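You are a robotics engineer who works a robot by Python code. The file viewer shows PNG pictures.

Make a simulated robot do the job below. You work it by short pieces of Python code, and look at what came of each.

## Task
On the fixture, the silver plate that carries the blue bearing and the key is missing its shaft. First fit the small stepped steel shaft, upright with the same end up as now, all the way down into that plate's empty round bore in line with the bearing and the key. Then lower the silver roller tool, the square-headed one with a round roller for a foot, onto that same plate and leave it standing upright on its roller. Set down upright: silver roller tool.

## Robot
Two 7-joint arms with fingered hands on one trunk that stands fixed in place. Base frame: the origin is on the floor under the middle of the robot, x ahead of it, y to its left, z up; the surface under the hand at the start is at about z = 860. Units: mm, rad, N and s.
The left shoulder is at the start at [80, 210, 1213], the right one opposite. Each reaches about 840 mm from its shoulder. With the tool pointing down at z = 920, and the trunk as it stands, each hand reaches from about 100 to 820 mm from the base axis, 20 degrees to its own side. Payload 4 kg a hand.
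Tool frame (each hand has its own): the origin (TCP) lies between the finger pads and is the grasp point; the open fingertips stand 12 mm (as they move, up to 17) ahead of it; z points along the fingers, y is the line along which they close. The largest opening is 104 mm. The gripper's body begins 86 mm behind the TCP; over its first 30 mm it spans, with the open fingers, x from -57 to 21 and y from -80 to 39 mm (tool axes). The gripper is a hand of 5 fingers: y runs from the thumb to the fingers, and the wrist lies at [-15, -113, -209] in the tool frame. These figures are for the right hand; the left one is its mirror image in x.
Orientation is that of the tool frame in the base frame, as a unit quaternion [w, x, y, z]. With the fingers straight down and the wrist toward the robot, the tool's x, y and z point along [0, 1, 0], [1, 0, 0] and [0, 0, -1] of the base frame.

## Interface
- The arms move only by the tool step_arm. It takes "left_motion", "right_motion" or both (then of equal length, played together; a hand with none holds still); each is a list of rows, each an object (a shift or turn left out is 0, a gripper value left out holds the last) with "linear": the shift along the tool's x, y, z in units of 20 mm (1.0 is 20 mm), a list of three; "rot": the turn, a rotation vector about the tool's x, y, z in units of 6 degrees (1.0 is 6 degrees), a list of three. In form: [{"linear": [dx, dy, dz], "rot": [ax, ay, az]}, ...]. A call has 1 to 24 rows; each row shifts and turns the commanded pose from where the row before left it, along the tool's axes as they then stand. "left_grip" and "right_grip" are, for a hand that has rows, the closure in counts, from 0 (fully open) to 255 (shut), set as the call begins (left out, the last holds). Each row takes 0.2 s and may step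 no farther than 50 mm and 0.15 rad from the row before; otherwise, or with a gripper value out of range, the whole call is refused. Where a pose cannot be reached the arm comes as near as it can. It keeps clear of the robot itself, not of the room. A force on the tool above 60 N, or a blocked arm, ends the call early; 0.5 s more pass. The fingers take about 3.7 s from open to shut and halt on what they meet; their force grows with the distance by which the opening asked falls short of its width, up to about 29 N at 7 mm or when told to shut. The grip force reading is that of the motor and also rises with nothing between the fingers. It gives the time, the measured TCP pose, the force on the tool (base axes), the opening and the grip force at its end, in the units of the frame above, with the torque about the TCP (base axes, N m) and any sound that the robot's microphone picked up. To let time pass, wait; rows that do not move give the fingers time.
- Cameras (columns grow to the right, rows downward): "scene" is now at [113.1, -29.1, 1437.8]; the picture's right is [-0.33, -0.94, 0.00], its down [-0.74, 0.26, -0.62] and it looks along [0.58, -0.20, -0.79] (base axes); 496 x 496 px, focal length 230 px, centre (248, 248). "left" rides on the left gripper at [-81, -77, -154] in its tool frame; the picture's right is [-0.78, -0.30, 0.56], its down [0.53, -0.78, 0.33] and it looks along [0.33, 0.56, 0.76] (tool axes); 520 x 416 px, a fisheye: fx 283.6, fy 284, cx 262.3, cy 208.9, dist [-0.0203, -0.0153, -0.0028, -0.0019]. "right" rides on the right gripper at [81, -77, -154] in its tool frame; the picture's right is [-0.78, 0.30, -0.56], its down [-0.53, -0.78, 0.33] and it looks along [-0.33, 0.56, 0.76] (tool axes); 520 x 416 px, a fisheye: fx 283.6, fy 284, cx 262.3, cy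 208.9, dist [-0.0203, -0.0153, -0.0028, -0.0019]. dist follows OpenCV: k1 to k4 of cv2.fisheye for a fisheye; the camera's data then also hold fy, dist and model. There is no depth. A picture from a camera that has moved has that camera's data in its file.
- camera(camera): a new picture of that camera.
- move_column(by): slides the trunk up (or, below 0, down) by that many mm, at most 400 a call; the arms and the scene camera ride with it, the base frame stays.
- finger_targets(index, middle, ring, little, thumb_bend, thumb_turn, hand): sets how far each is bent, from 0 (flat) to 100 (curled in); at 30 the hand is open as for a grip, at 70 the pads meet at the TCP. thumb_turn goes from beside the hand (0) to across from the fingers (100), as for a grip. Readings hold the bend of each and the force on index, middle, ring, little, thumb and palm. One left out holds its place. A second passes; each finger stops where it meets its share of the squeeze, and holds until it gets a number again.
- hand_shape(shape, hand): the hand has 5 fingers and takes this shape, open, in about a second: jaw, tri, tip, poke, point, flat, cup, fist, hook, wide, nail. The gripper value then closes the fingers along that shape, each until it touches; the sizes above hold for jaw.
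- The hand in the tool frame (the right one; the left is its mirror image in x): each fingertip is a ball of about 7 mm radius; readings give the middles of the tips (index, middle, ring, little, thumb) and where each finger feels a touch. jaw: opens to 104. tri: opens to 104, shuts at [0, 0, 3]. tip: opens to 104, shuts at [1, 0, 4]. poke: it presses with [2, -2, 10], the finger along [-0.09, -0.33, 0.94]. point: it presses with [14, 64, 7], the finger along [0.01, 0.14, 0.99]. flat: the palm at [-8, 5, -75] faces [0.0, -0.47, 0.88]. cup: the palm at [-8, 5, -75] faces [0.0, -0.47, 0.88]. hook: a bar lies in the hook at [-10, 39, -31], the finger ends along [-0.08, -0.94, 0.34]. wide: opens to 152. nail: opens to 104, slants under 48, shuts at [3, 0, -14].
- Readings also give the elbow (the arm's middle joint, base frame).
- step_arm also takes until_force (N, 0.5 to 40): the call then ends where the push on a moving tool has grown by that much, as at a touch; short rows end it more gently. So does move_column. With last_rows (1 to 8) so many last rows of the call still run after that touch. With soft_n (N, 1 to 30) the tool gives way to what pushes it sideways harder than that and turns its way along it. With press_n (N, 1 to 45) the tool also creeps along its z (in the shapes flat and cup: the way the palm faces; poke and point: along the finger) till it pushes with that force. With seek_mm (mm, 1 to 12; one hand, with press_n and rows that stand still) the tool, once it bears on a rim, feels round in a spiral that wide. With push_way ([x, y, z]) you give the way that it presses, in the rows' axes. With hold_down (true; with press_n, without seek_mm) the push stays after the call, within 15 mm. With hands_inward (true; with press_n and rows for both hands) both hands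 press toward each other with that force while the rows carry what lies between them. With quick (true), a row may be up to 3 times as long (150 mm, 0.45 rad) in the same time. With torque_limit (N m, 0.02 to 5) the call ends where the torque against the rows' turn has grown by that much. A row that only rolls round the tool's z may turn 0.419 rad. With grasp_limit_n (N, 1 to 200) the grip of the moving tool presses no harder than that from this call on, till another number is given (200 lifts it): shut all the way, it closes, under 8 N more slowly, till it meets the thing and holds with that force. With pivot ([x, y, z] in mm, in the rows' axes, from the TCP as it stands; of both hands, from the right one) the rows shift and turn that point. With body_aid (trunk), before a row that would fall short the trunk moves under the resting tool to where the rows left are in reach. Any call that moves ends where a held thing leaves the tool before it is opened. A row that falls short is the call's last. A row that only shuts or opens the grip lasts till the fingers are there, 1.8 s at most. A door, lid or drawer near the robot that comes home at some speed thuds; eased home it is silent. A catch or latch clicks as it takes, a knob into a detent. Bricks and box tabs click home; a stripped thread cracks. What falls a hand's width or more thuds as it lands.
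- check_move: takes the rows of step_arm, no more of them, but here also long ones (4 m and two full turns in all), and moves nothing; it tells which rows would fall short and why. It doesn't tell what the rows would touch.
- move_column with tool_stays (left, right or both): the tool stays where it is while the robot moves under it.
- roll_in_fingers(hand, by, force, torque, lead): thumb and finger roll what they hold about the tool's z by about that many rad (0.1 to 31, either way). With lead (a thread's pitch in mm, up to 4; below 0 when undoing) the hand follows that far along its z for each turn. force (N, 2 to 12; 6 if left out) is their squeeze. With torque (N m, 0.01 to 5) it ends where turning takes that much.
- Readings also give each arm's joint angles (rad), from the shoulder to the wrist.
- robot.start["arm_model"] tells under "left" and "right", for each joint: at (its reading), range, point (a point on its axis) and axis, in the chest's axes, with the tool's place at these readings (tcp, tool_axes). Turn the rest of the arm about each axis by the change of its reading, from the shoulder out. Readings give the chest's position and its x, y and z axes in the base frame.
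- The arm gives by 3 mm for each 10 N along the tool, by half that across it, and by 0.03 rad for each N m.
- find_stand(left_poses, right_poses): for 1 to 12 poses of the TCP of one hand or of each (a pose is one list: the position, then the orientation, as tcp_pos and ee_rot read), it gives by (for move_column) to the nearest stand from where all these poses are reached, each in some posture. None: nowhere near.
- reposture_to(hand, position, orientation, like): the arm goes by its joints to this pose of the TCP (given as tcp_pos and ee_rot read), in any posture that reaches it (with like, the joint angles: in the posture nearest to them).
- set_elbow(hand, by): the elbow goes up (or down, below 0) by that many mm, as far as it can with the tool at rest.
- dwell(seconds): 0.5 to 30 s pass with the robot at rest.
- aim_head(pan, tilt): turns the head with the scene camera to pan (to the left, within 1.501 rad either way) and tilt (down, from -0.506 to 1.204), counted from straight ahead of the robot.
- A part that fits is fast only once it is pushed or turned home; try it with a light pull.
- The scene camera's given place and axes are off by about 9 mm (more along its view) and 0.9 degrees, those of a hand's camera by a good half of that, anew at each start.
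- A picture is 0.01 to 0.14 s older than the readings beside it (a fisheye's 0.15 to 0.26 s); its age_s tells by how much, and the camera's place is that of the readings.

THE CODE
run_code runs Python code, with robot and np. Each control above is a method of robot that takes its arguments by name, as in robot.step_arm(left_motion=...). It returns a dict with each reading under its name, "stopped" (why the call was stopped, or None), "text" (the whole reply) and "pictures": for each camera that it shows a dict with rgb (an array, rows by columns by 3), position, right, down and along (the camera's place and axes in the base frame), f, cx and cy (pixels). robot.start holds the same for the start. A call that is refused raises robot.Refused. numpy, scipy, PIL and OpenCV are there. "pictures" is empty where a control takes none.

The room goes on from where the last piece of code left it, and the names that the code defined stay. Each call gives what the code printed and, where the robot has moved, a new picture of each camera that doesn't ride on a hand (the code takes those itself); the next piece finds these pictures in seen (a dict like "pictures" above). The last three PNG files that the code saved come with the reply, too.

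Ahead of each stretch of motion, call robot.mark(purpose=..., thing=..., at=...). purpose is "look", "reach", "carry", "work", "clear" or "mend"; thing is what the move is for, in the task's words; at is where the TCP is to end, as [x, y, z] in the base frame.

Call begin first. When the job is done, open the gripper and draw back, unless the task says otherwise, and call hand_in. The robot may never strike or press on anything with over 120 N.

Request:
begin()

```text
The code runs in /workdir/runs/start0.
time: 0.0
left_tcp_pos: [579.6, 124.0, 1156.6]
left_ee_rot: [-0.001, 0.707, 0.707, 0.001]
left_ft_force: [-0.8, -0.4, 0.1]
left_wrist_torque: [0.0, 0.02, -0.01]
left_grip_width: 103.5
left_grasp_force: 0.2
left_shape: jaw
left_bend: [30.0, 30.0, 30.0, 30.0, 30.0, 97.0]
left_finger forces: [0.1, 0.1, 0.0, 0.1, 0.1, 0.0]
left_fingertips: [[-6.2, 58.8, 3.1], [10.7, 58.5, 4.1], [28.5, 60.0, 0.1], [43.1, 57.0, -18.4], [0.1, -58.7, 1.9]]
left_joint angles: [-0.318, 1.222, 0.192, 1.477, -0.328, -2.014, -0.054]
left_elbow: [339.6, 119.9, 1092.7]
right_tcp_pos: [489.8, -334.6, 1173.2]
right_ee_rot: [-0.001, 0.708, 0.707, 0.0]
right_ft_force: [0.8, -0.1, 0.4]
right_wrist_torque: [0.01, -0.01, -0.01]
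right_grip_width: 103.9
right_grasp_force: 0.1
right_shape: jaw
right_bend: [30.0, 30.0, 30.0, 30.0, 30.0, 97.0]
right_finger forces: [0.1, 0.0, 0.0, 0.0, 0.0, 0.0]
right_fingertips: [[6.2, 58.0, 3.7], [-11.2, 58.8, 3.8], [-28.4, 59.5, 0.4], [-42.5, 56.5, -19.4], [0.1, -59.0, 1.7]]
right_joint angles: [0.876, 1.318, -0.517, 1.702, 0.955, -2.016, 0.276]
right_elbow: [254.8, -436.7, 1120.2]
trunk travel left (down, up): [-588.0, 252.0]
chest position: [2.8, -1.0, 1213.3]
chest axes: [[1.0, -0.0002, -0.003], [0.0002, 1.0, 0.0011], [0.003, -0.0011, 1.0]]
head pan, tilt: [-0.335, 0.901]
at 0 s; pictures: scene
```

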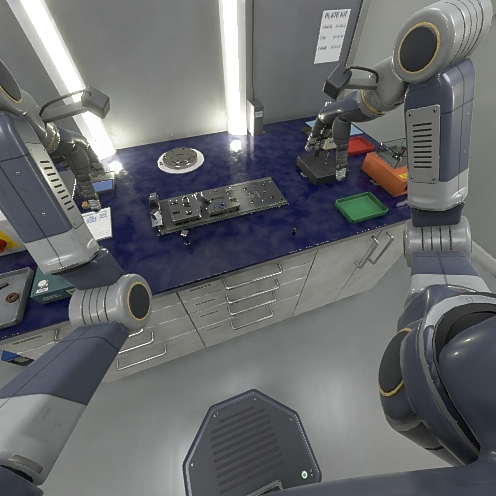

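```python
from PIL import Image
import cv2, json
print(robot.start.keys())
def save(im,name,box=None,s=1):
    a=im['rgb'] if isinstance(im,dict) else im
    I=Image.fromarray(a)
    if box: I=I.crop(box)
    if s!=1: I=I.resize((int(I.width*s),int(I.height*s)),Image.BICUBIC)
    I.save(name)
P={}
for c in ['scene','left','right']:
    r=robot.camera(camera=c)
    P[c]=r['pictures'][c]
    print({k:v for k,v in P[c].items() if k!='rgb'})
save(P['scene'],'a.png',(130,130,330,280),5)
save(P['left'],'b.png',None,2)
save(P['right'],'c.png',None,2)
print(robot.start['arm_model'])
```

```text
dict_keys(['stopped', 'text', 'time', 'left_tcp_pos', 'left_ee_rot', 'left_ft_force', 'left_wrist_torque', 'left_grip_width', 'left_grasp_force', 'left_shape', 'left_bend', 'left_finger forces', 'left_fingertips', 'left_joint angles', 'left_elbow', 'right_tcp_pos', 'right_ee_rot', 'right_ft_force', 'right_wrist_torque', 'right_grip_width', 'right_grasp_force', 'right_shape', 'right_bend', 'right_finger forces', 'right_fingertips', 'right_joint angles', 'right_elbow', 'trunk travel left (down, up)', 'chest position', 'chest axes', 'head pan, tilt', 'pictures', 'arm_model'])
{'position': array([ 113.1,  -29.1, 1437.8]), 'right': array([-0.3292, -0.9443,  0.    ]), 'down': array([-0.7421,  0.2587, -0.6183]), 'along': array([ 0.5839, -0.2035, -0.7859]), 'f': 230.5, 'cx': 248.0, 'cy': 248.0, 'age_s': 0.055}
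{'position': array([ 501.8,   43.8, 1310.9]), 'right': array([-0.2965, -0.7753, -0.5578]), 'down': array([-0.7772,  0.5352, -0.3308]), 'along': array([ 0.5549,  0.3354, -0.7612]), 'f': 283.6, 'cx': 262.3, 'cy': 208.9, 'fy': 284.0, 'dist': array([-0.0203, -0.0153, -0.0028, -0.0019]), 'model': 'fisheye', 'age_s': 0.163}
{'position': array([ 411.9, -252.7, 1327.2]), 'right': array([ 0.2956, -0.7774,  0.5552]), 'down': array([-0.7773, -0.5336, -0.3333]), 'along': array([ 0.5552, -0.3331, -0.762 ]), 'f': 283.6, 'cx': 262.3, 'cy': 208.9, 'fy': 284.0, 'dist': array([-0.0203, -0.0153, -0.0028, -0.0019]), 'model': 'fisheye', 'age_s': 0.174}
{'left': {'at': [-0.31782, 1.22243, 0.19251, 1.47585, -0.3276, -2.01359, -0.05411], 'range': [[-1.8675, 1.8675], [-1.15192, 2.16421], [-2.56563, 2.56563], [0.03491, 2.56563], [-2.86234, 2.86234], [-2.00713, 2.00713], [-3.00197, 3.00197]], 'point': [[76.2, 211.4, 70.1], [76.4, 211.3, 0.1], [156.8, 184.8, -30.4], [337.1, 121.5, -119.9], [364.0, 132.3, -26.2], [457.5, 142.5, 154.8], [499.9, 142.4, 99.1]], 'axis': [[-0.003, 0.0011, 1.0], [-0.3125, -0.9499, 0.0001], [-0.8939, 0.2941, 0.3384], [-0.2452, -0.9526, 0.1801], [-0.4584, -0.0498, -0.8874], [0.0427, -0.9985, 0.034], [-0.6057, 0.0012, 0.7957]], 'slides': [False, False, False, False, False, False, False], 'tcp': [572.0, 127.2, -53.9], 'tool_axes': [[0.0003, 1.0, -0.0012], [1.0, -0.0003, 0.0048], [0.0048, -0.0012, -1.0]]}, 'right': {'at': [0.87546, 1.31825, -0.51714, 1.70152, 0.95435, -2.01516, 0.27559], 'range': [[-1.8675, 1.8675], [-1.15192, 2.16421], [-2.56563, 2.56563], [0.03491, 2.56563], [-2.86234, 2.86234], [-2.00713, 2.00713], [-3.00197, 3.00197]], 'point': [[76.2, -208.6, 70.6], [76.4, -208.7, 0.6], [132.3, -275.6, -21.7], [252.4, -434.8, -90.5], [280.1, -396.8, -4.4], [368.0, -346.5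, 172.7], [410.4, -346.6, 117.0]], 'axis': [[0.003, -0.0011, -1.0], [-0.7678, -0.6407, -0.0016], [0.6211, -0.7437, -0.2472], [-0.5897, -0.6513, 0.4776], [0.4308, 0.2466, 0.8681], [0.2165, -0.9621, 0.1658], [0.6058, -0.0008, -0.7956]], 'slides': [False, False, False, False, False, False, False], 'tcp': [482.5, -331.7, -36.0], 'tool_axes': [[0.0, 1.0, -0.001], [1.0, 0.0, 0.005], [0.005, -0.001, -1.0]]}}
at 0 s; pictures: a.png, b.png, c.png
```

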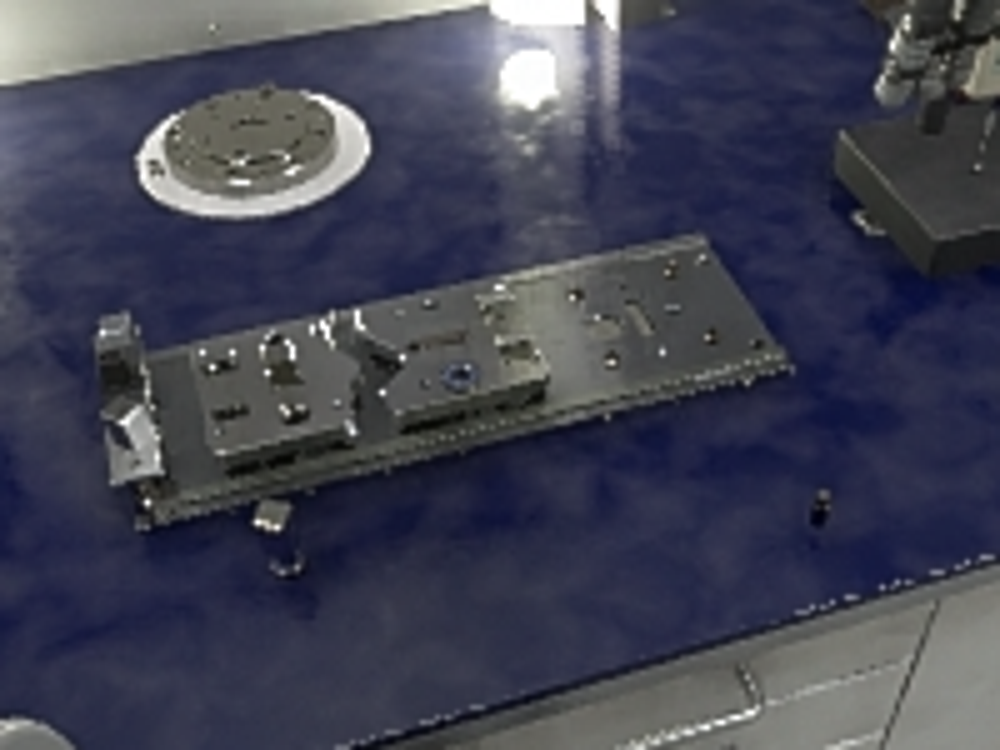

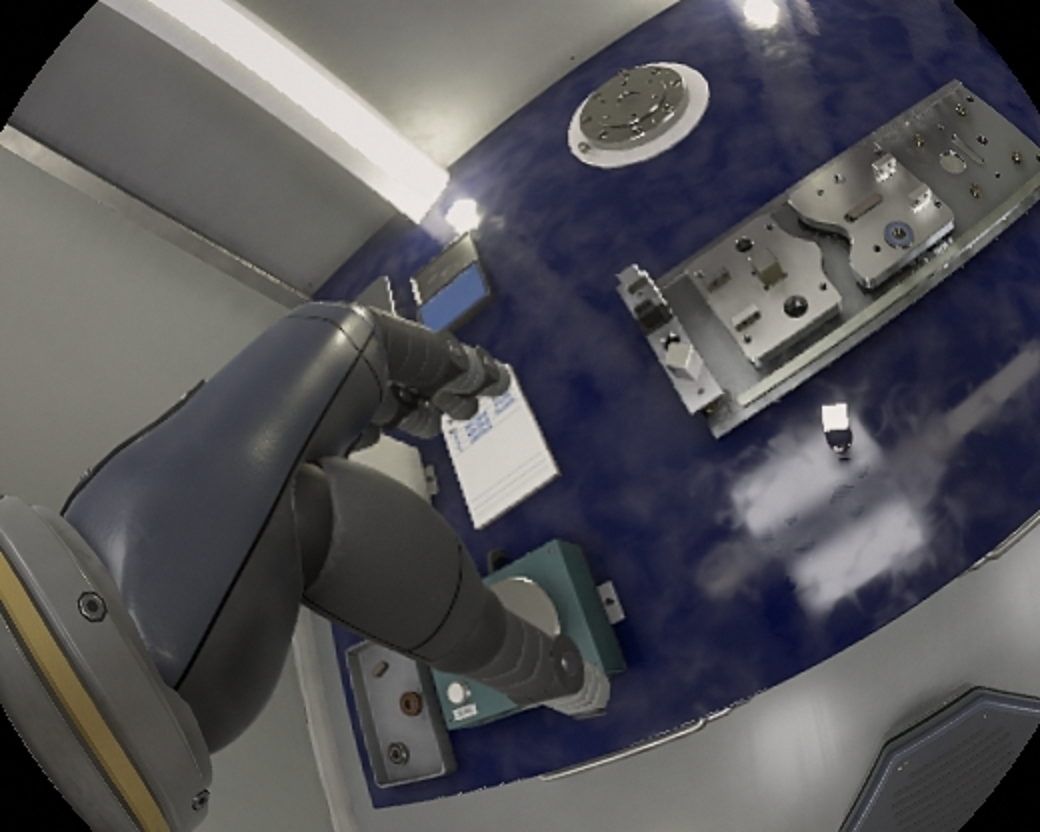

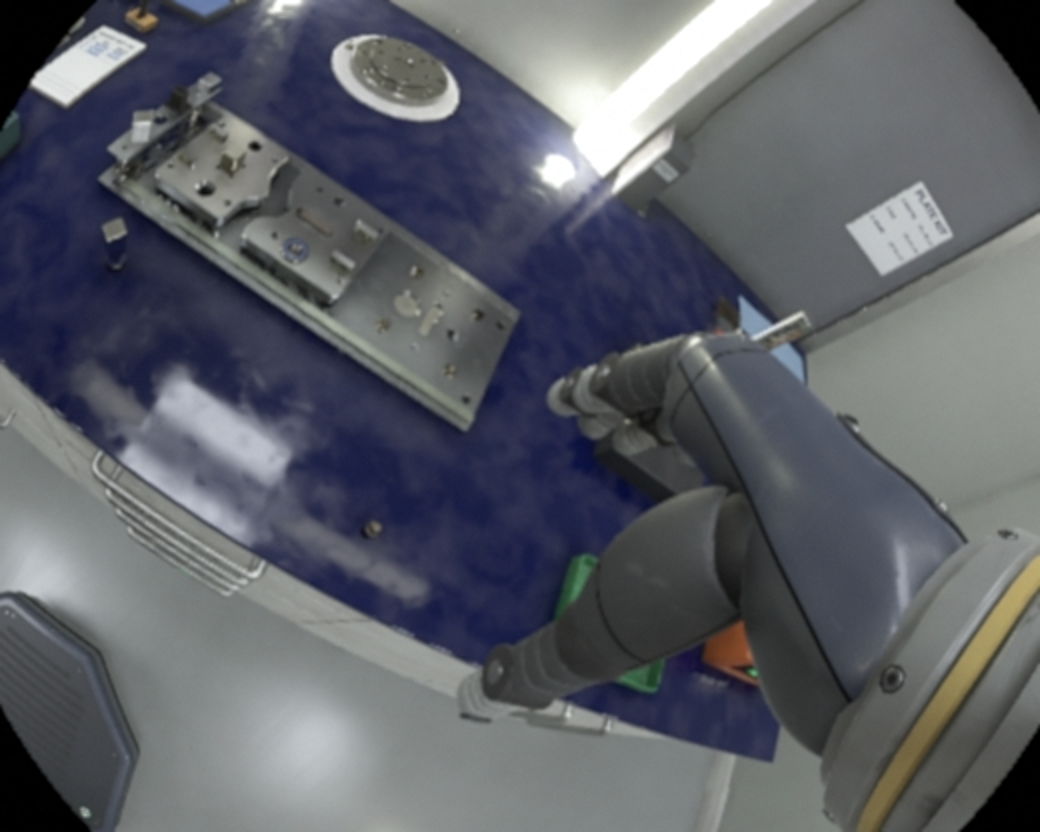

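```python
from scipy.spatial.transform import Rotation as Ro
def ray(im,u,v):
    if im.get('model')=='fisheye':
        K=np.array([[im['f'],0,im['cx']],[0,im['fy'],im['cy']],[0,0,1]])
        x=(u-im['cx'])/im['f'];y=(v-im['cy'])/im['fy']
        td=np.hypot(x,y);t=td;k=im['dist']
        for i in range(20):
            t=td/(1+k[0]*t**2+k[1]*t**4+k[2]*t**6+k[3]*t**8)
        d=np.array([x/max(td,1e-9)*np.sin(t),y/max(td,1e-9)*np.sin(t),np.cos(t)])
    else:
        d=np.array([(u-im['cx'])/im['f'],(v-im['cy'])/im['f'],1]);d/=np.linalg.norm(d)
    R=np.array([im['right'],im['down'],im['along']]).T
    return np.array(im['position']),R@d
def onz(im,u,v,z):
    o,d=ray(im,u,v);return o+d*(z-o[2])/d[2]
def proj(im,p):
    p=np.asarray(p,float)
    R=np.array([im['right'],im['down'],im['along']]).T
    q=(p-im['position'])@R
    if im.get('model')=='fisheye':
        r=np.hypot(q[...,0],q[...,1]);t=np.arctan2(r,q[...,2]);k=im['dist']
        td=t*(1+k[0]*t**2+k[1]*t**4+k[2]*t**6+k[3]*t**8)
        return np.stack([im['cx']+im['f']*td*q[...,0]/r,im['cy']+im['fy']*td*q[...,1]/r],-1)
    return np.stack([im['cx']+im['f']*q[...,0]/q[...,2],im['cy']+im['f']*q[...,1]/q[...,2]],-1)
def tri(*obs):
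    A=np.zeros((3,3));b=np.zeros(3);rs=[]
    for im,u,v in obs:
        o,d=ray(im,u,v);M=np.eye(3)-np.outer(d,d);A+=M;b+=M@o;rs.append((o,M))
    p=np.linalg.solve(A,b)
    return p.round(1),[round(float(np.linalg.norm(M@(p-o))),1) for o,M in rs]
def ortho(im,x0,x1,y0,y1,z,s=4):
    # picture: up = +x, left = +y
    xs=np.arange(x1,x0,-1/s);ys=np.arange(y1,y0,-1/s)
    X,Y=np.meshgrid(xs,ys,indexing='ij')
    uv=proj(im,np.stack([X,Y,np.full_like(X,z)],-1)).astype(np.float32)
    return cv2.remap(im['rgb'],uv[...,0],uv[...,1],cv2.INTER_CUBIC)
S,L,Rr=P['scene'],P['left'],P['right']
print('bearing',tri((S,130+459/5,130+376/5),(L,449.5,117),(Rr,147.5,124.5)))
print('roller top',tri((S,130+272/5,130+515/5),(L,417.5,208),(Rr,57,114.5)))
print('shaft top',tri((S,130+822/5,130+495/5),(Rr,187,264)))
print('corner',tri((S,130+793/5,130+370/5),(Rr,233.5,214.5)))
save(L,'a.png',(380,50,500,160),8)
save(Rr,'b.png',(100,70,220,170),8)
save(L,'c.png',(390,185,450,245),12)
```

```text
bearing (array([ 745.5, -157.1,  882.6]), [8.7, 6.0, 2.8])
roller top (array([643.5,  -5.6, 892.5]), [6.0, 5.0, 1.2])
shaft top (array([ 563.2, -356.3,  863.7]), [3.6, 3.6])
corner (array([ 717.9, -410.2,  832.4]), [1.1, 1.1])
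at 0 s; pictures: a.png, b.png, c.png
```

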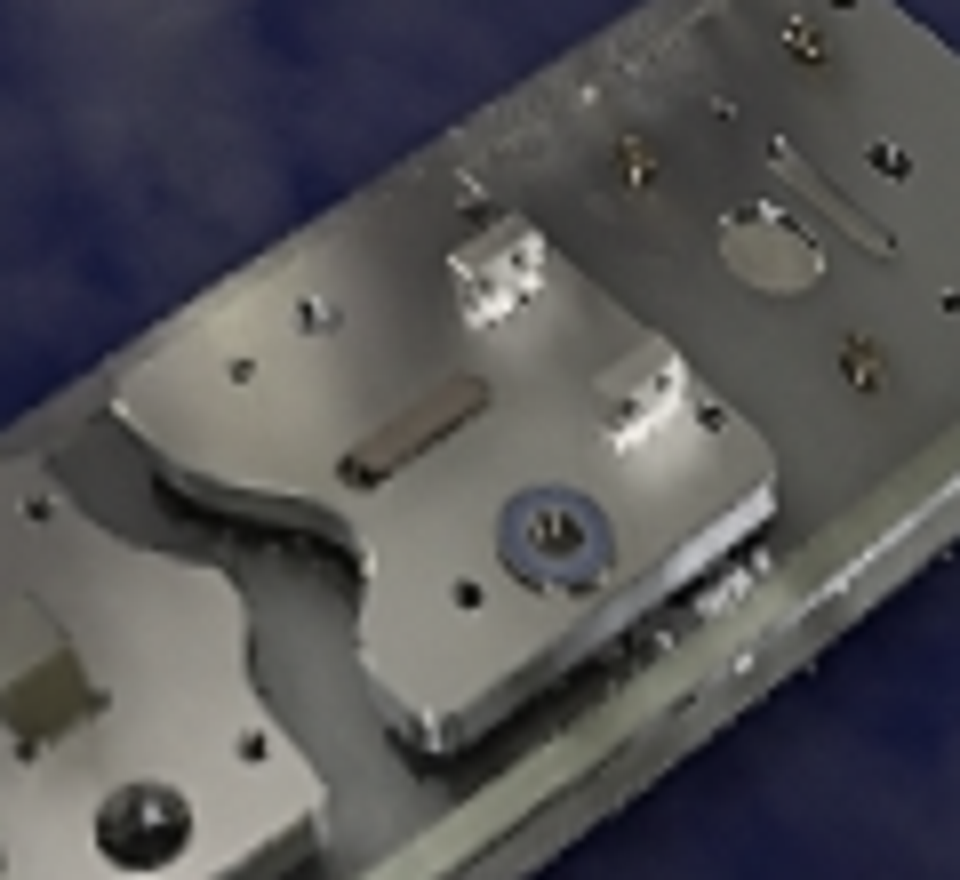

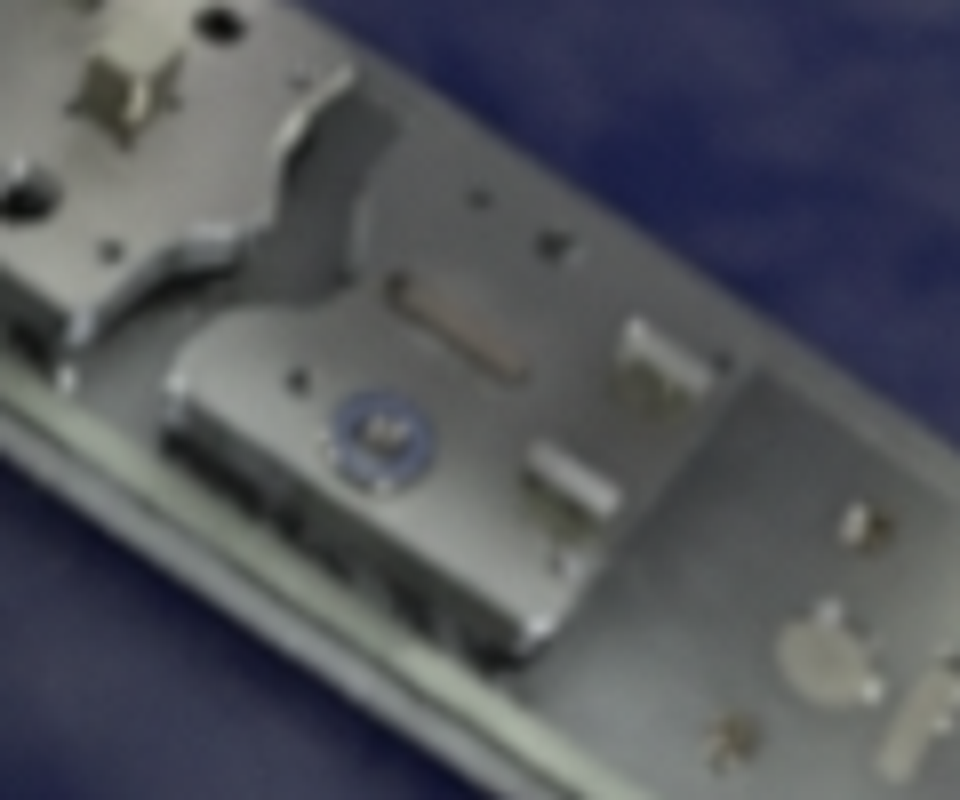

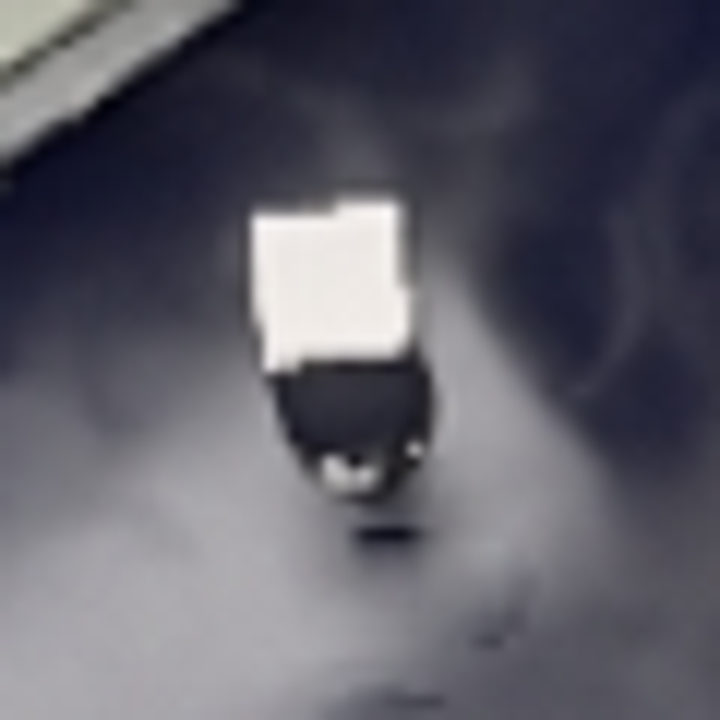

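```python
def avg(c,n=6):
    ims=[robot.camera(camera=c)['pictures'][c] for i in range(n)]
    o=dict(ims[-1]);o['rgb']=np.mean([i['rgb'] for i in ims],0).round().astype(np.uint8);return o
S,L,Rr=avg('scene'),avg('left'),avg('right')
def grid(a,x0,x1,y0,y1,s,step=50):
    a=a.copy()
    for x in np.arange(np.ceil(x0/step)*step,x1,step):
        r=int((x1-x)*s);cv2.line(a,(0,r),(12,r),(255,255,0),1);cv2.putText(a,str(int(x)),(14,r+4),0,0.4,(255,255,0))
    for y in np.arange(np.ceil(y0/step)*step,y1,step):
        c=int((y1-y)*s);cv2.line(a,(c,0),(c,12),(255,255,0),1);cv2.putText(a,str(int(y)),(c-12,24),0,0.4,(255,255,0))
    return a
def og(im,x0,x1,y0,y1,z,s=4,step=50): return grid(ortho(im,x0,x1,y0,y1,z,s),x0,x1,y0,y1,s,step)
for n,im in zip('abc',(S,L,Rr)):
    save(og(im,480,900,-450,120,885,2),n+'.png')
```

```text
at 0 s; pictures: a.png, b.png, c.png
```

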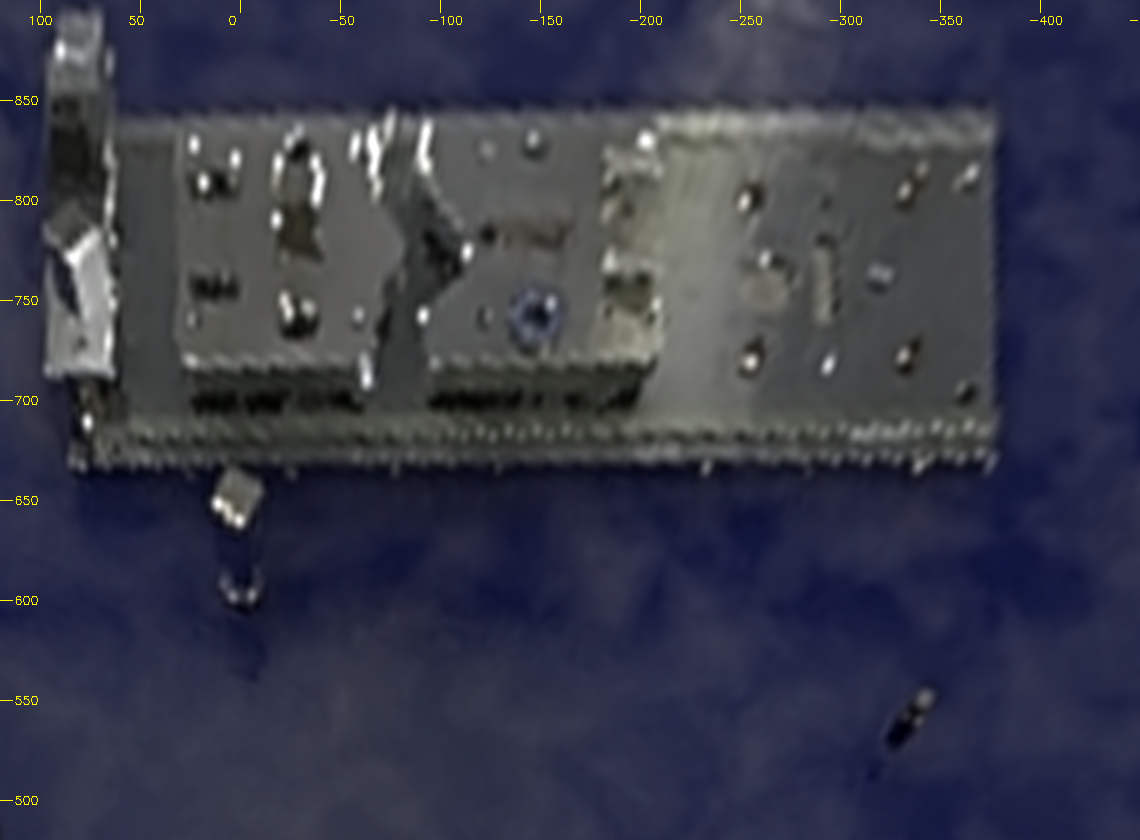

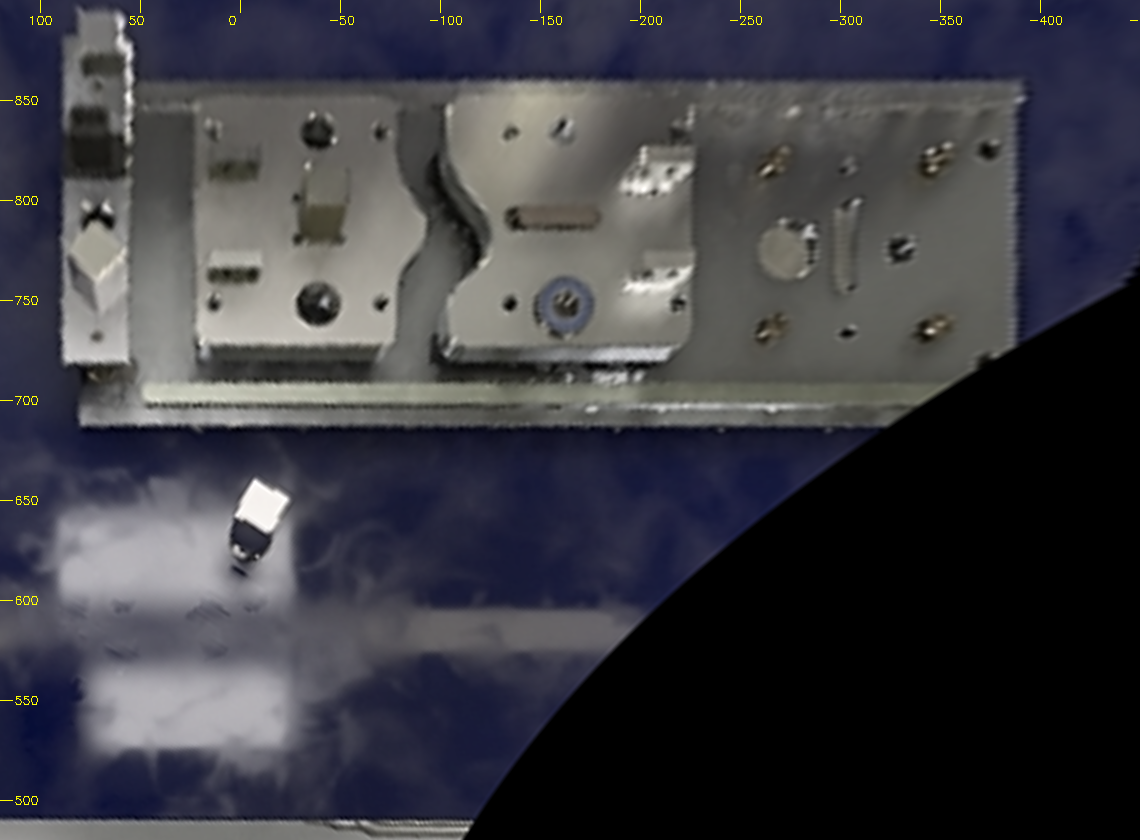

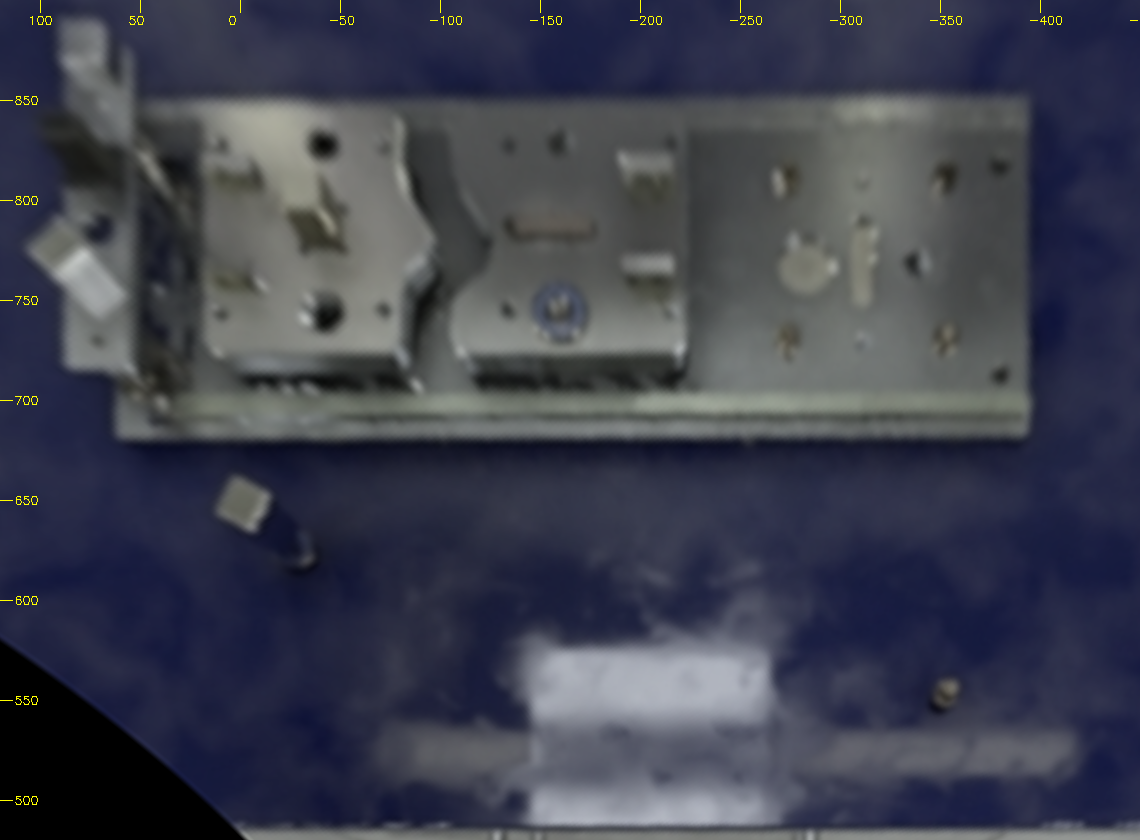

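```python
R0=np.array([[0,1,0],[1,0,0],[0,0,-1.]]).T
def Rt(yaw=0,tx=0,ty=0):
    return Ro.from_euler('z',yaw,degrees=True).as_matrix()@R0@Ro.from_euler('x',tx,degrees=True).as_matrix()@Ro.from_euler('y',ty,degrees=True).as_matrix()
def q_of(R):
    q=Ro.from_matrix(R).as_quat();return [q[3],q[0],q[1],q[2]]
def R_of(q): return Ro.from_quat([q[1],q[2],q[3],q[0]]).as_matrix()
for yaw,tx,ty in [(0,0,0),(0,-10,0),(0,-12,0),(0,-15,0),(0,-20,0),(0,-25,0),(-35,0,20),(-40,0,25),(-45,0,30),(45,0,-40)]:
    R=Rt(yaw,tx,ty)
    r=robot.find_stand(right_poses=[[831,-160,905]+q_of(R),[831,-160,945]+q_of(R)])
    print(yaw,tx,ty,R[:,2].round(2),(R@[-15,-113,-209]).round(),r['text'][:200])
def crop(im,u,v,h,s): 
    return np.array(Image.fromarray(im['rgb']).crop((int(u-h),int(v-h),int(u-h)+2*h,int(v-h)+2*h)).resize((2*h*s,2*h*s),Image.BICUBIC))
save(np.hstack([crop(S,294,232,12,20),crop(Rr,186,264,12,20)]),'a.png')
save(np.hstack([crop(S,186,238,20,12),crop(Rr,58,122,20,12)]),'b.png')
save(S,'c.png',None,2)
```

```text
0 0 0 [ 0.  0. -1.] [-113.  -15.  209.] by: None
0 -10 0 [ 0.17  0.   -0.98] [-148.  -15.  186.] by: None
0 -12 0 [ 0.21  0.   -0.98] [-154.  -15.  181.] by: None
0 -15 0 [ 0.26  0.   -0.97] [-163.  -15.  173.] by: None
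0 -20 0 [ 0.34  0.   -0.94] [-178.  -15.  158.] by: None
0 -25 0 [ 0.42  0.   -0.91] [-191.  -15.  142.] by: -100.0
-35 0 20 [ 0.2   0.28 -0.94] [-142.   -5.  191.] by: None
-40 0 25 [ 0.27  0.32 -0.91] [-152.   -5.  183.] by: None
-45 0 30 [ 0.35  0.35 -0.87] [-163.   -3.  173.] by: None
45 0 -40 [ 0.45 -0.45 -0.77] [-167.    7.  170.] by: None
at 0 s; pictures: scene, a.png, b.png, c.png
```

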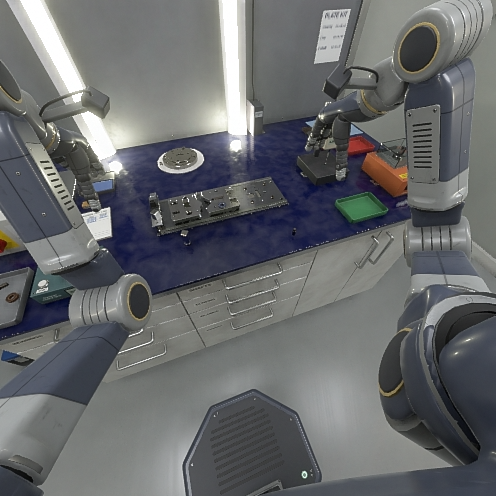

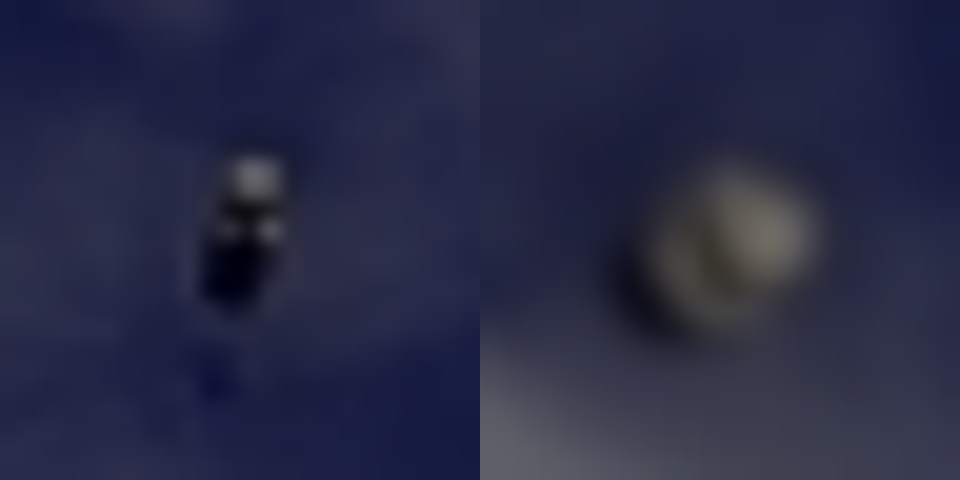

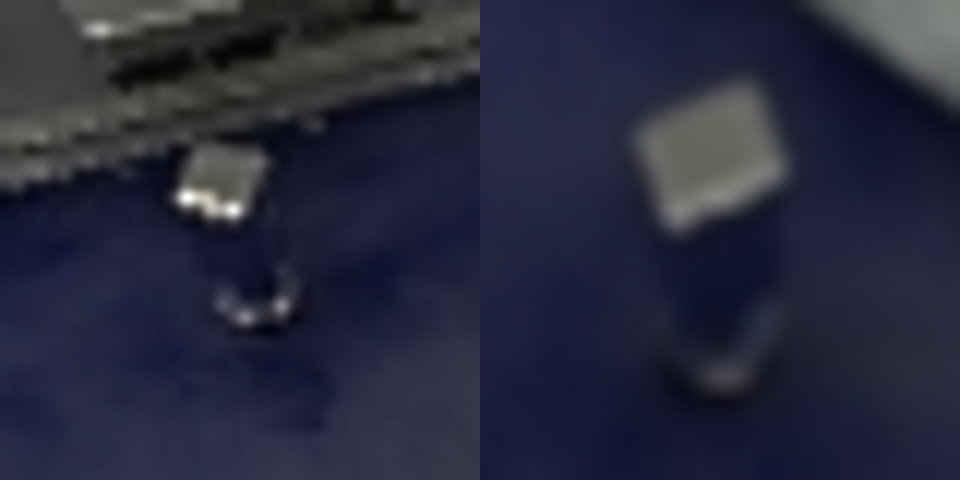

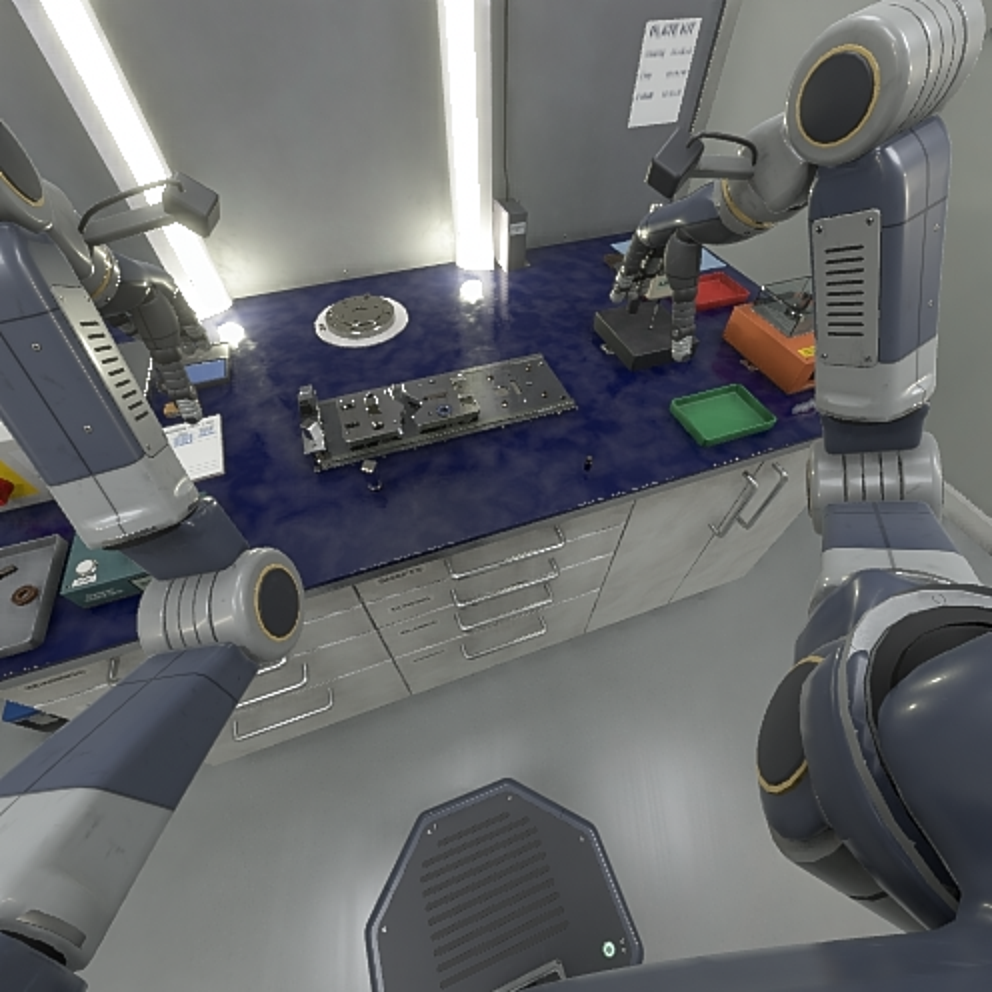

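```python
S0,L0,R0im=S,L,Rr
st0=robot.start
robot.mark(purpose='reach',thing='small stepped steel shaft',at=[490,-335,1073])
r=robot.move_column(by=-100); print(r['text'])
st1=r
S1,L1,R1=avg('scene'),avg('left'),avg('right')
for n,im in zip('abc',(S1,L1,R1)):
    save(og(im,480,900,-450,120,885,2),n+'.png')
```

```text
time: 1.8
left_tcp_pos: [578.1, 125.4, 1057.9]
left_ee_rot: [-0.001, 0.707, 0.707, 0.001]
left_ft_force: [0.2, -0.2, -1.1]
left_wrist_torque: [0.02, 0.02, 0.02]
left_grip_width: 103.5
left_grasp_force: 0.0
left_shape: jaw
left_bend: [30.0, 30.0, 30.0, 30.0, 30.0, 97.0]
left_finger forces: [0.1, 0.0, 0.0, 0.1, 0.0, 0.0]
left_fingertips: [[-6.2, 58.8, 3.1], [10.7, 58.5, 4.1], [28.5, 60.0, 0.1], [43.1, 57.0, -18.4], [0.1, -58.7, 1.9]]
left_joint angles: [-0.316, 1.227, 0.19, 1.473, -0.326, -2.016, -0.052]
left_elbow: [338.6, 121.0, 991.8]
right_tcp_pos: [489.9, -333.6, 1074.4]
right_ee_rot: [-0.001, 0.708, 0.707, 0.0]
right_ft_force: [-1.0, -0.3, -0.2]
right_wrist_torque: [0.0, 0.01, -0.02]
right_grip_width: 103.9
right_grasp_force: 0.1
right_shape: jaw
right_bend: [30.0, 30.0, 30.0, 30.0, 30.0, 97.0]
right_finger forces: [0.1, 0.0, 0.0, 0.0, 0.0, 0.0]
right_fingertips: [[6.2, 58.0, 3.7], [-11.2, 58.8, 3.8], [-28.4, 59.5, 0.4], [-42.5, 56.5, -19.4], [0.1, -59.0, 1.7]]
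right_joint angles: [0.873, 1.323, -0.515, 1.698, 0.956, -2.018, 0.278]
right_elbow: [255.3, -436.9, 1022.7]
trunk travel left (down, up): [-488.0, 352.0]
chest position: [3.5, -1.9, 1113.5]
chest axes: [[1.0, 0.0, -0.0027], [0.0, 1.0, 0.0009], [0.0027, -0.0009, 1.0]]
head pan, tilt: [-0.335, 0.901]
at 2 s; pictures: scene, a.png, b.png, c.png
```

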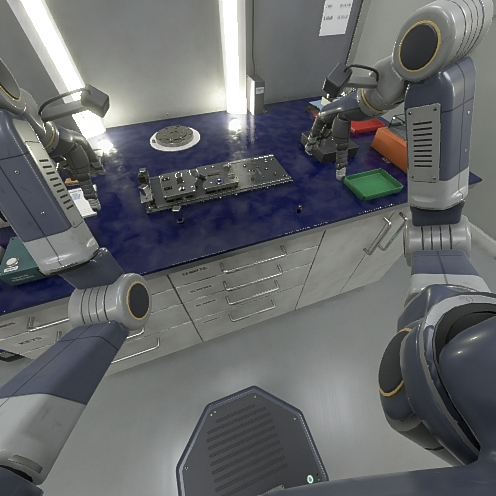

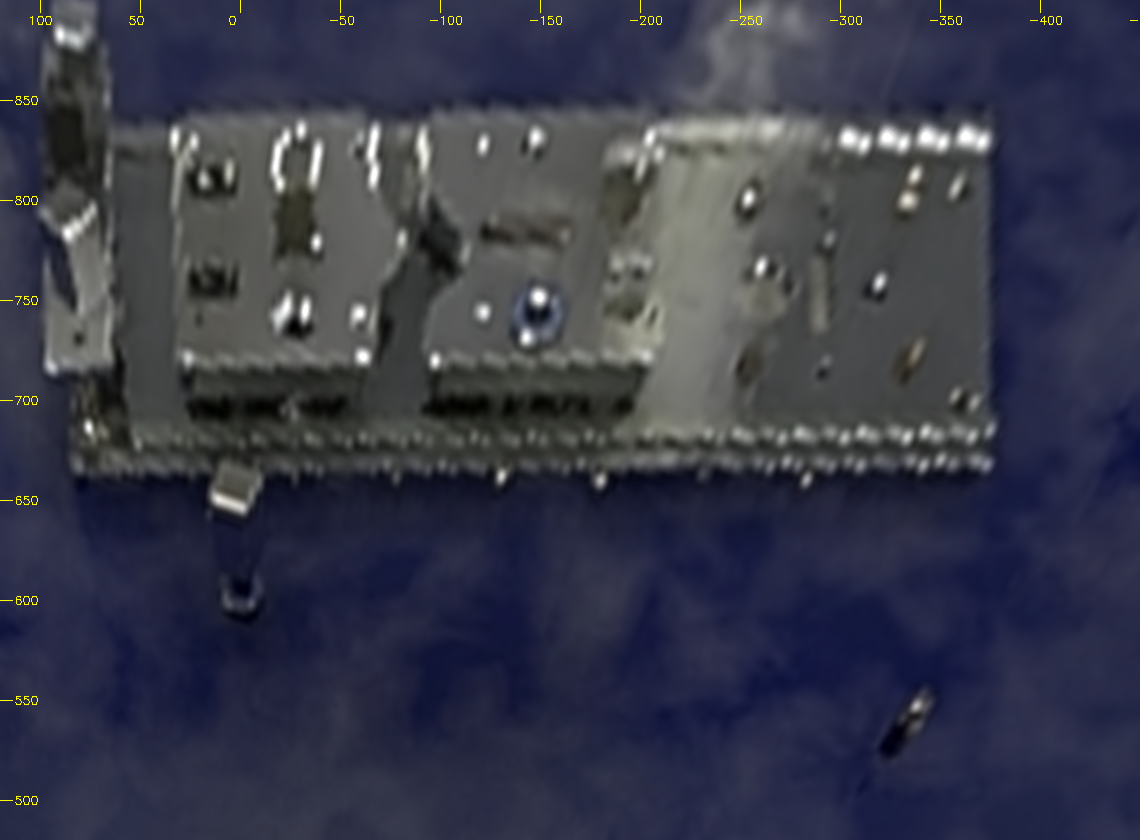

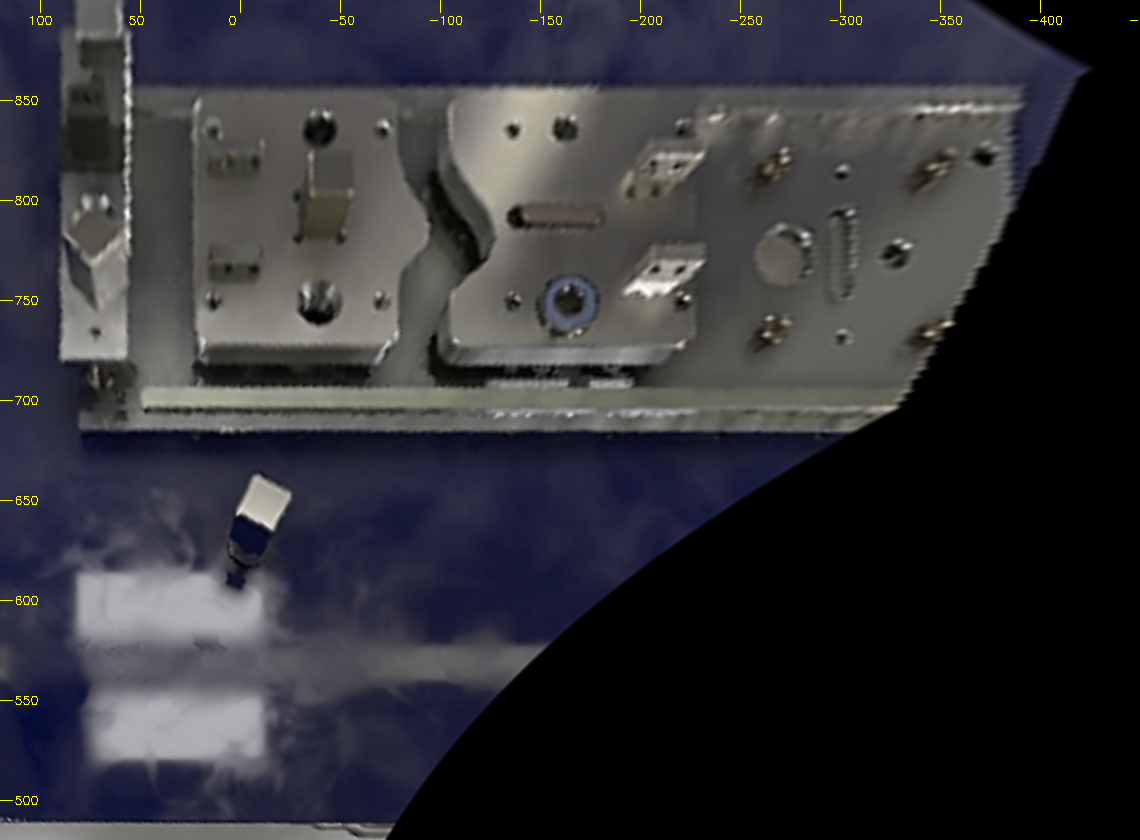

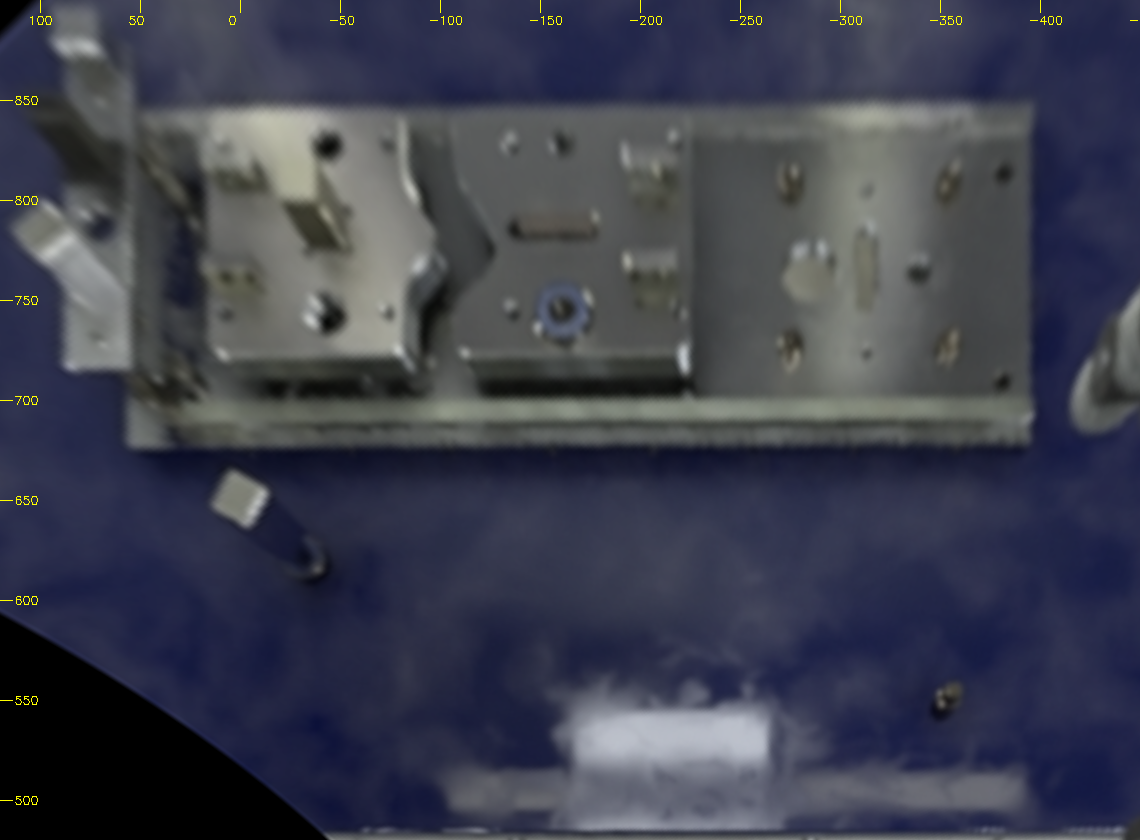

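```python
last=st1
def pose(r=None,h='right'):
    r=r or last
    return np.array(r[h+'_tcp_pos'],float),R_of(r[h+'_ee_rot'])
def rows_for(p0,Ra,pts):
    rows=[];p=p0;R=Ra
    for p1,R1_ in pts:
        rows.append({'linear':[float(x) for x in R.T@(p1-p)/20],'rot':[float(x) for x in Ro.from_matrix(R.T@R1_).as_rotvec(degrees=True)/6]})
        p,R=p1,R1_
    return rows
def path(p0,Ra,p1,Rb,n,via=None,ease=True):
    rv=Ro.from_matrix(Ra.T@Rb).as_rotvec();out=[]
    C=[np.array(p0,float)]+[np.array(v,float) for v in (via or [])]+[np.array(p1,float)]
    for i in range(1,n+1):
        t=i/n
        if ease:t=t*t*(3-2*t)
        Q=C
        while len(Q)>1:Q=[a*(1-t)+b*t for a,b in zip(Q[:-1],Q[1:])]
        out.append((Q[0],Ra@Ro.from_rotvec(rv*t).as_matrix()))
    return out
def show(r):
    print('stopped:',r['stopped'])
    for l in r['text'].split('\n'):
        if not l.startswith(('left_','head','trunk','chest axes')):print(l)
def goto(p1,Rb,n,via=None,ease=True,check=False,**kw):
    global last
    p0,Ra=pose()
    rows=rows_for(p0,Ra,path(p0,Ra,p1,Rb,n,via,ease))
    if check:
        return robot.check_move(right_motion=rows)['text']
    last=robot.step_arm(right_motion=rows,**kw);show(last);return last
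def shift(d,n,ease=True,**kw):
    p0,Ra=pose();return goto(p0+np.array(d,float),Ra,n,ease=ease,**kw)
RG=Rt(0,-20,0)
print(goto([545,-354,925],RG,10,check=True))
robot.mark(purpose='reach',thing='small stepped steel shaft',at=[545,-354,925])
goto([545,-354,925],RG,10,right_grip=120)
st2=last
R2=avg('right');save(R2,'a.png',None,2)
print(proj(R2,[556,-355,870]))
```

```text
every row is in reach
right fingertips at the last pose, as now bent (base frame): [[599.0, -348.0, 942.0], [600.0, -365.0, 942.0], [599.0, -382.0, 945.0], [591.0, -397.0, 963.0], [489.0, -354.0, 903.0]]
stopped: None
time: 5.0
right_tcp_pos: [543.8, -352.5, 925.7]
right_ee_rot: [0.124, 0.695, 0.698, 0.123]
right_ft_force: [-0.5, 0.2, 0.9]
right_wrist_torque: [-0.03, 0.03, 0.0]
right_grip_width: 55.1
right_grasp_force: 0.1
right_shape: jaw
right_bend: [49.0, 49.0, 49.0, 49.0, 49.0, 100.0]
right_finger forces: [0.0, 0.0, 0.1, 0.0, 0.0, 0.0]
right_fingertips: [[5.8, 33.8, 4.8], [-10.5, 34.6, 4.2], [-26.7, 35.7, -0.3], [-42.6, 37.3, -12.4], [-0.5, -35.0, 2.3]]
right_joint angles: [1.129, 0.712, -0.808, 1.868, 0.654, -1.286, 0.012]
right_elbow: [146.8, -383.7, 877.2]
right joints allow a turn about the tool's z of: [1.396, -3.316]
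chest position: [3.5, -0.9, 1113.8]
[223.04363255 281.54603991]
at 5 s; pictures: scene, a.png
```

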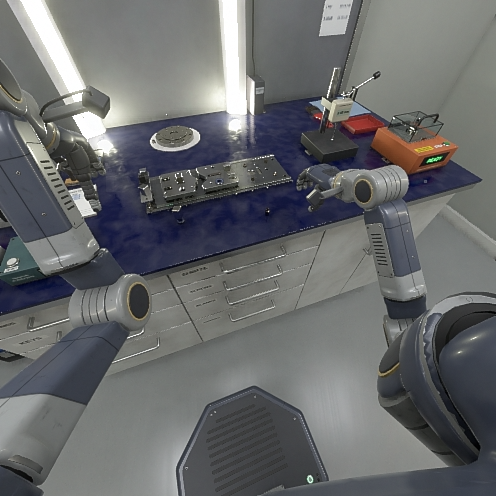

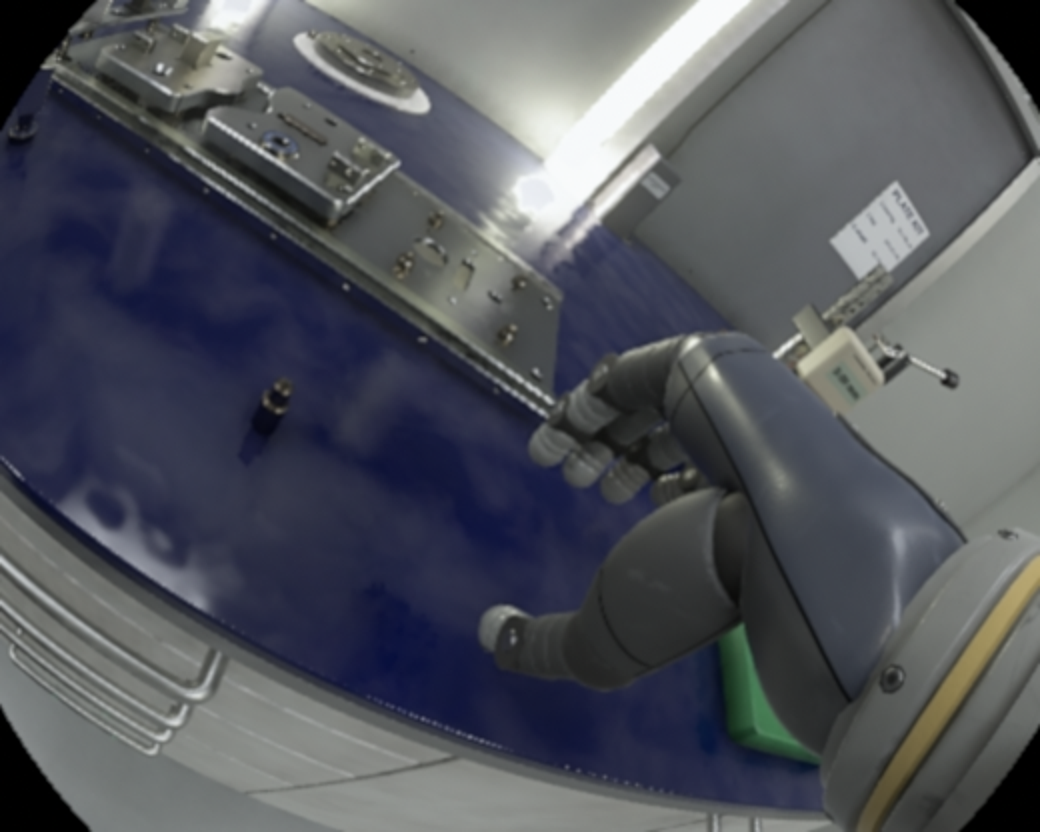

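```python
S2=avg('scene');R2b=avg('right');L2=avg('left')
print(np.abs(R2b['rgb'].astype(int)-R2['rgb']).max())
save(np.hstack([crop(R2,138,203,24,12),crop(R2b,138,203,24,12)]),'a.png')
save(og(S2,480,900,-450,120,885,2),'b.png')
save(og(L2,480,900,-450,120,885,2),'c.png')
print(onz(R2,142,192.5,872),onz(S2,268.5,210,872),onz(S1,300,207,872))
```

```text
4
[ 591.21426136 -260.59667976  872.        ] [ 574.00174699 -253.78493087  872.        ] [ 554.61464766 -347.2781467   872.        ]
at 5 s; pictures: a.png, b.png, c.png
```

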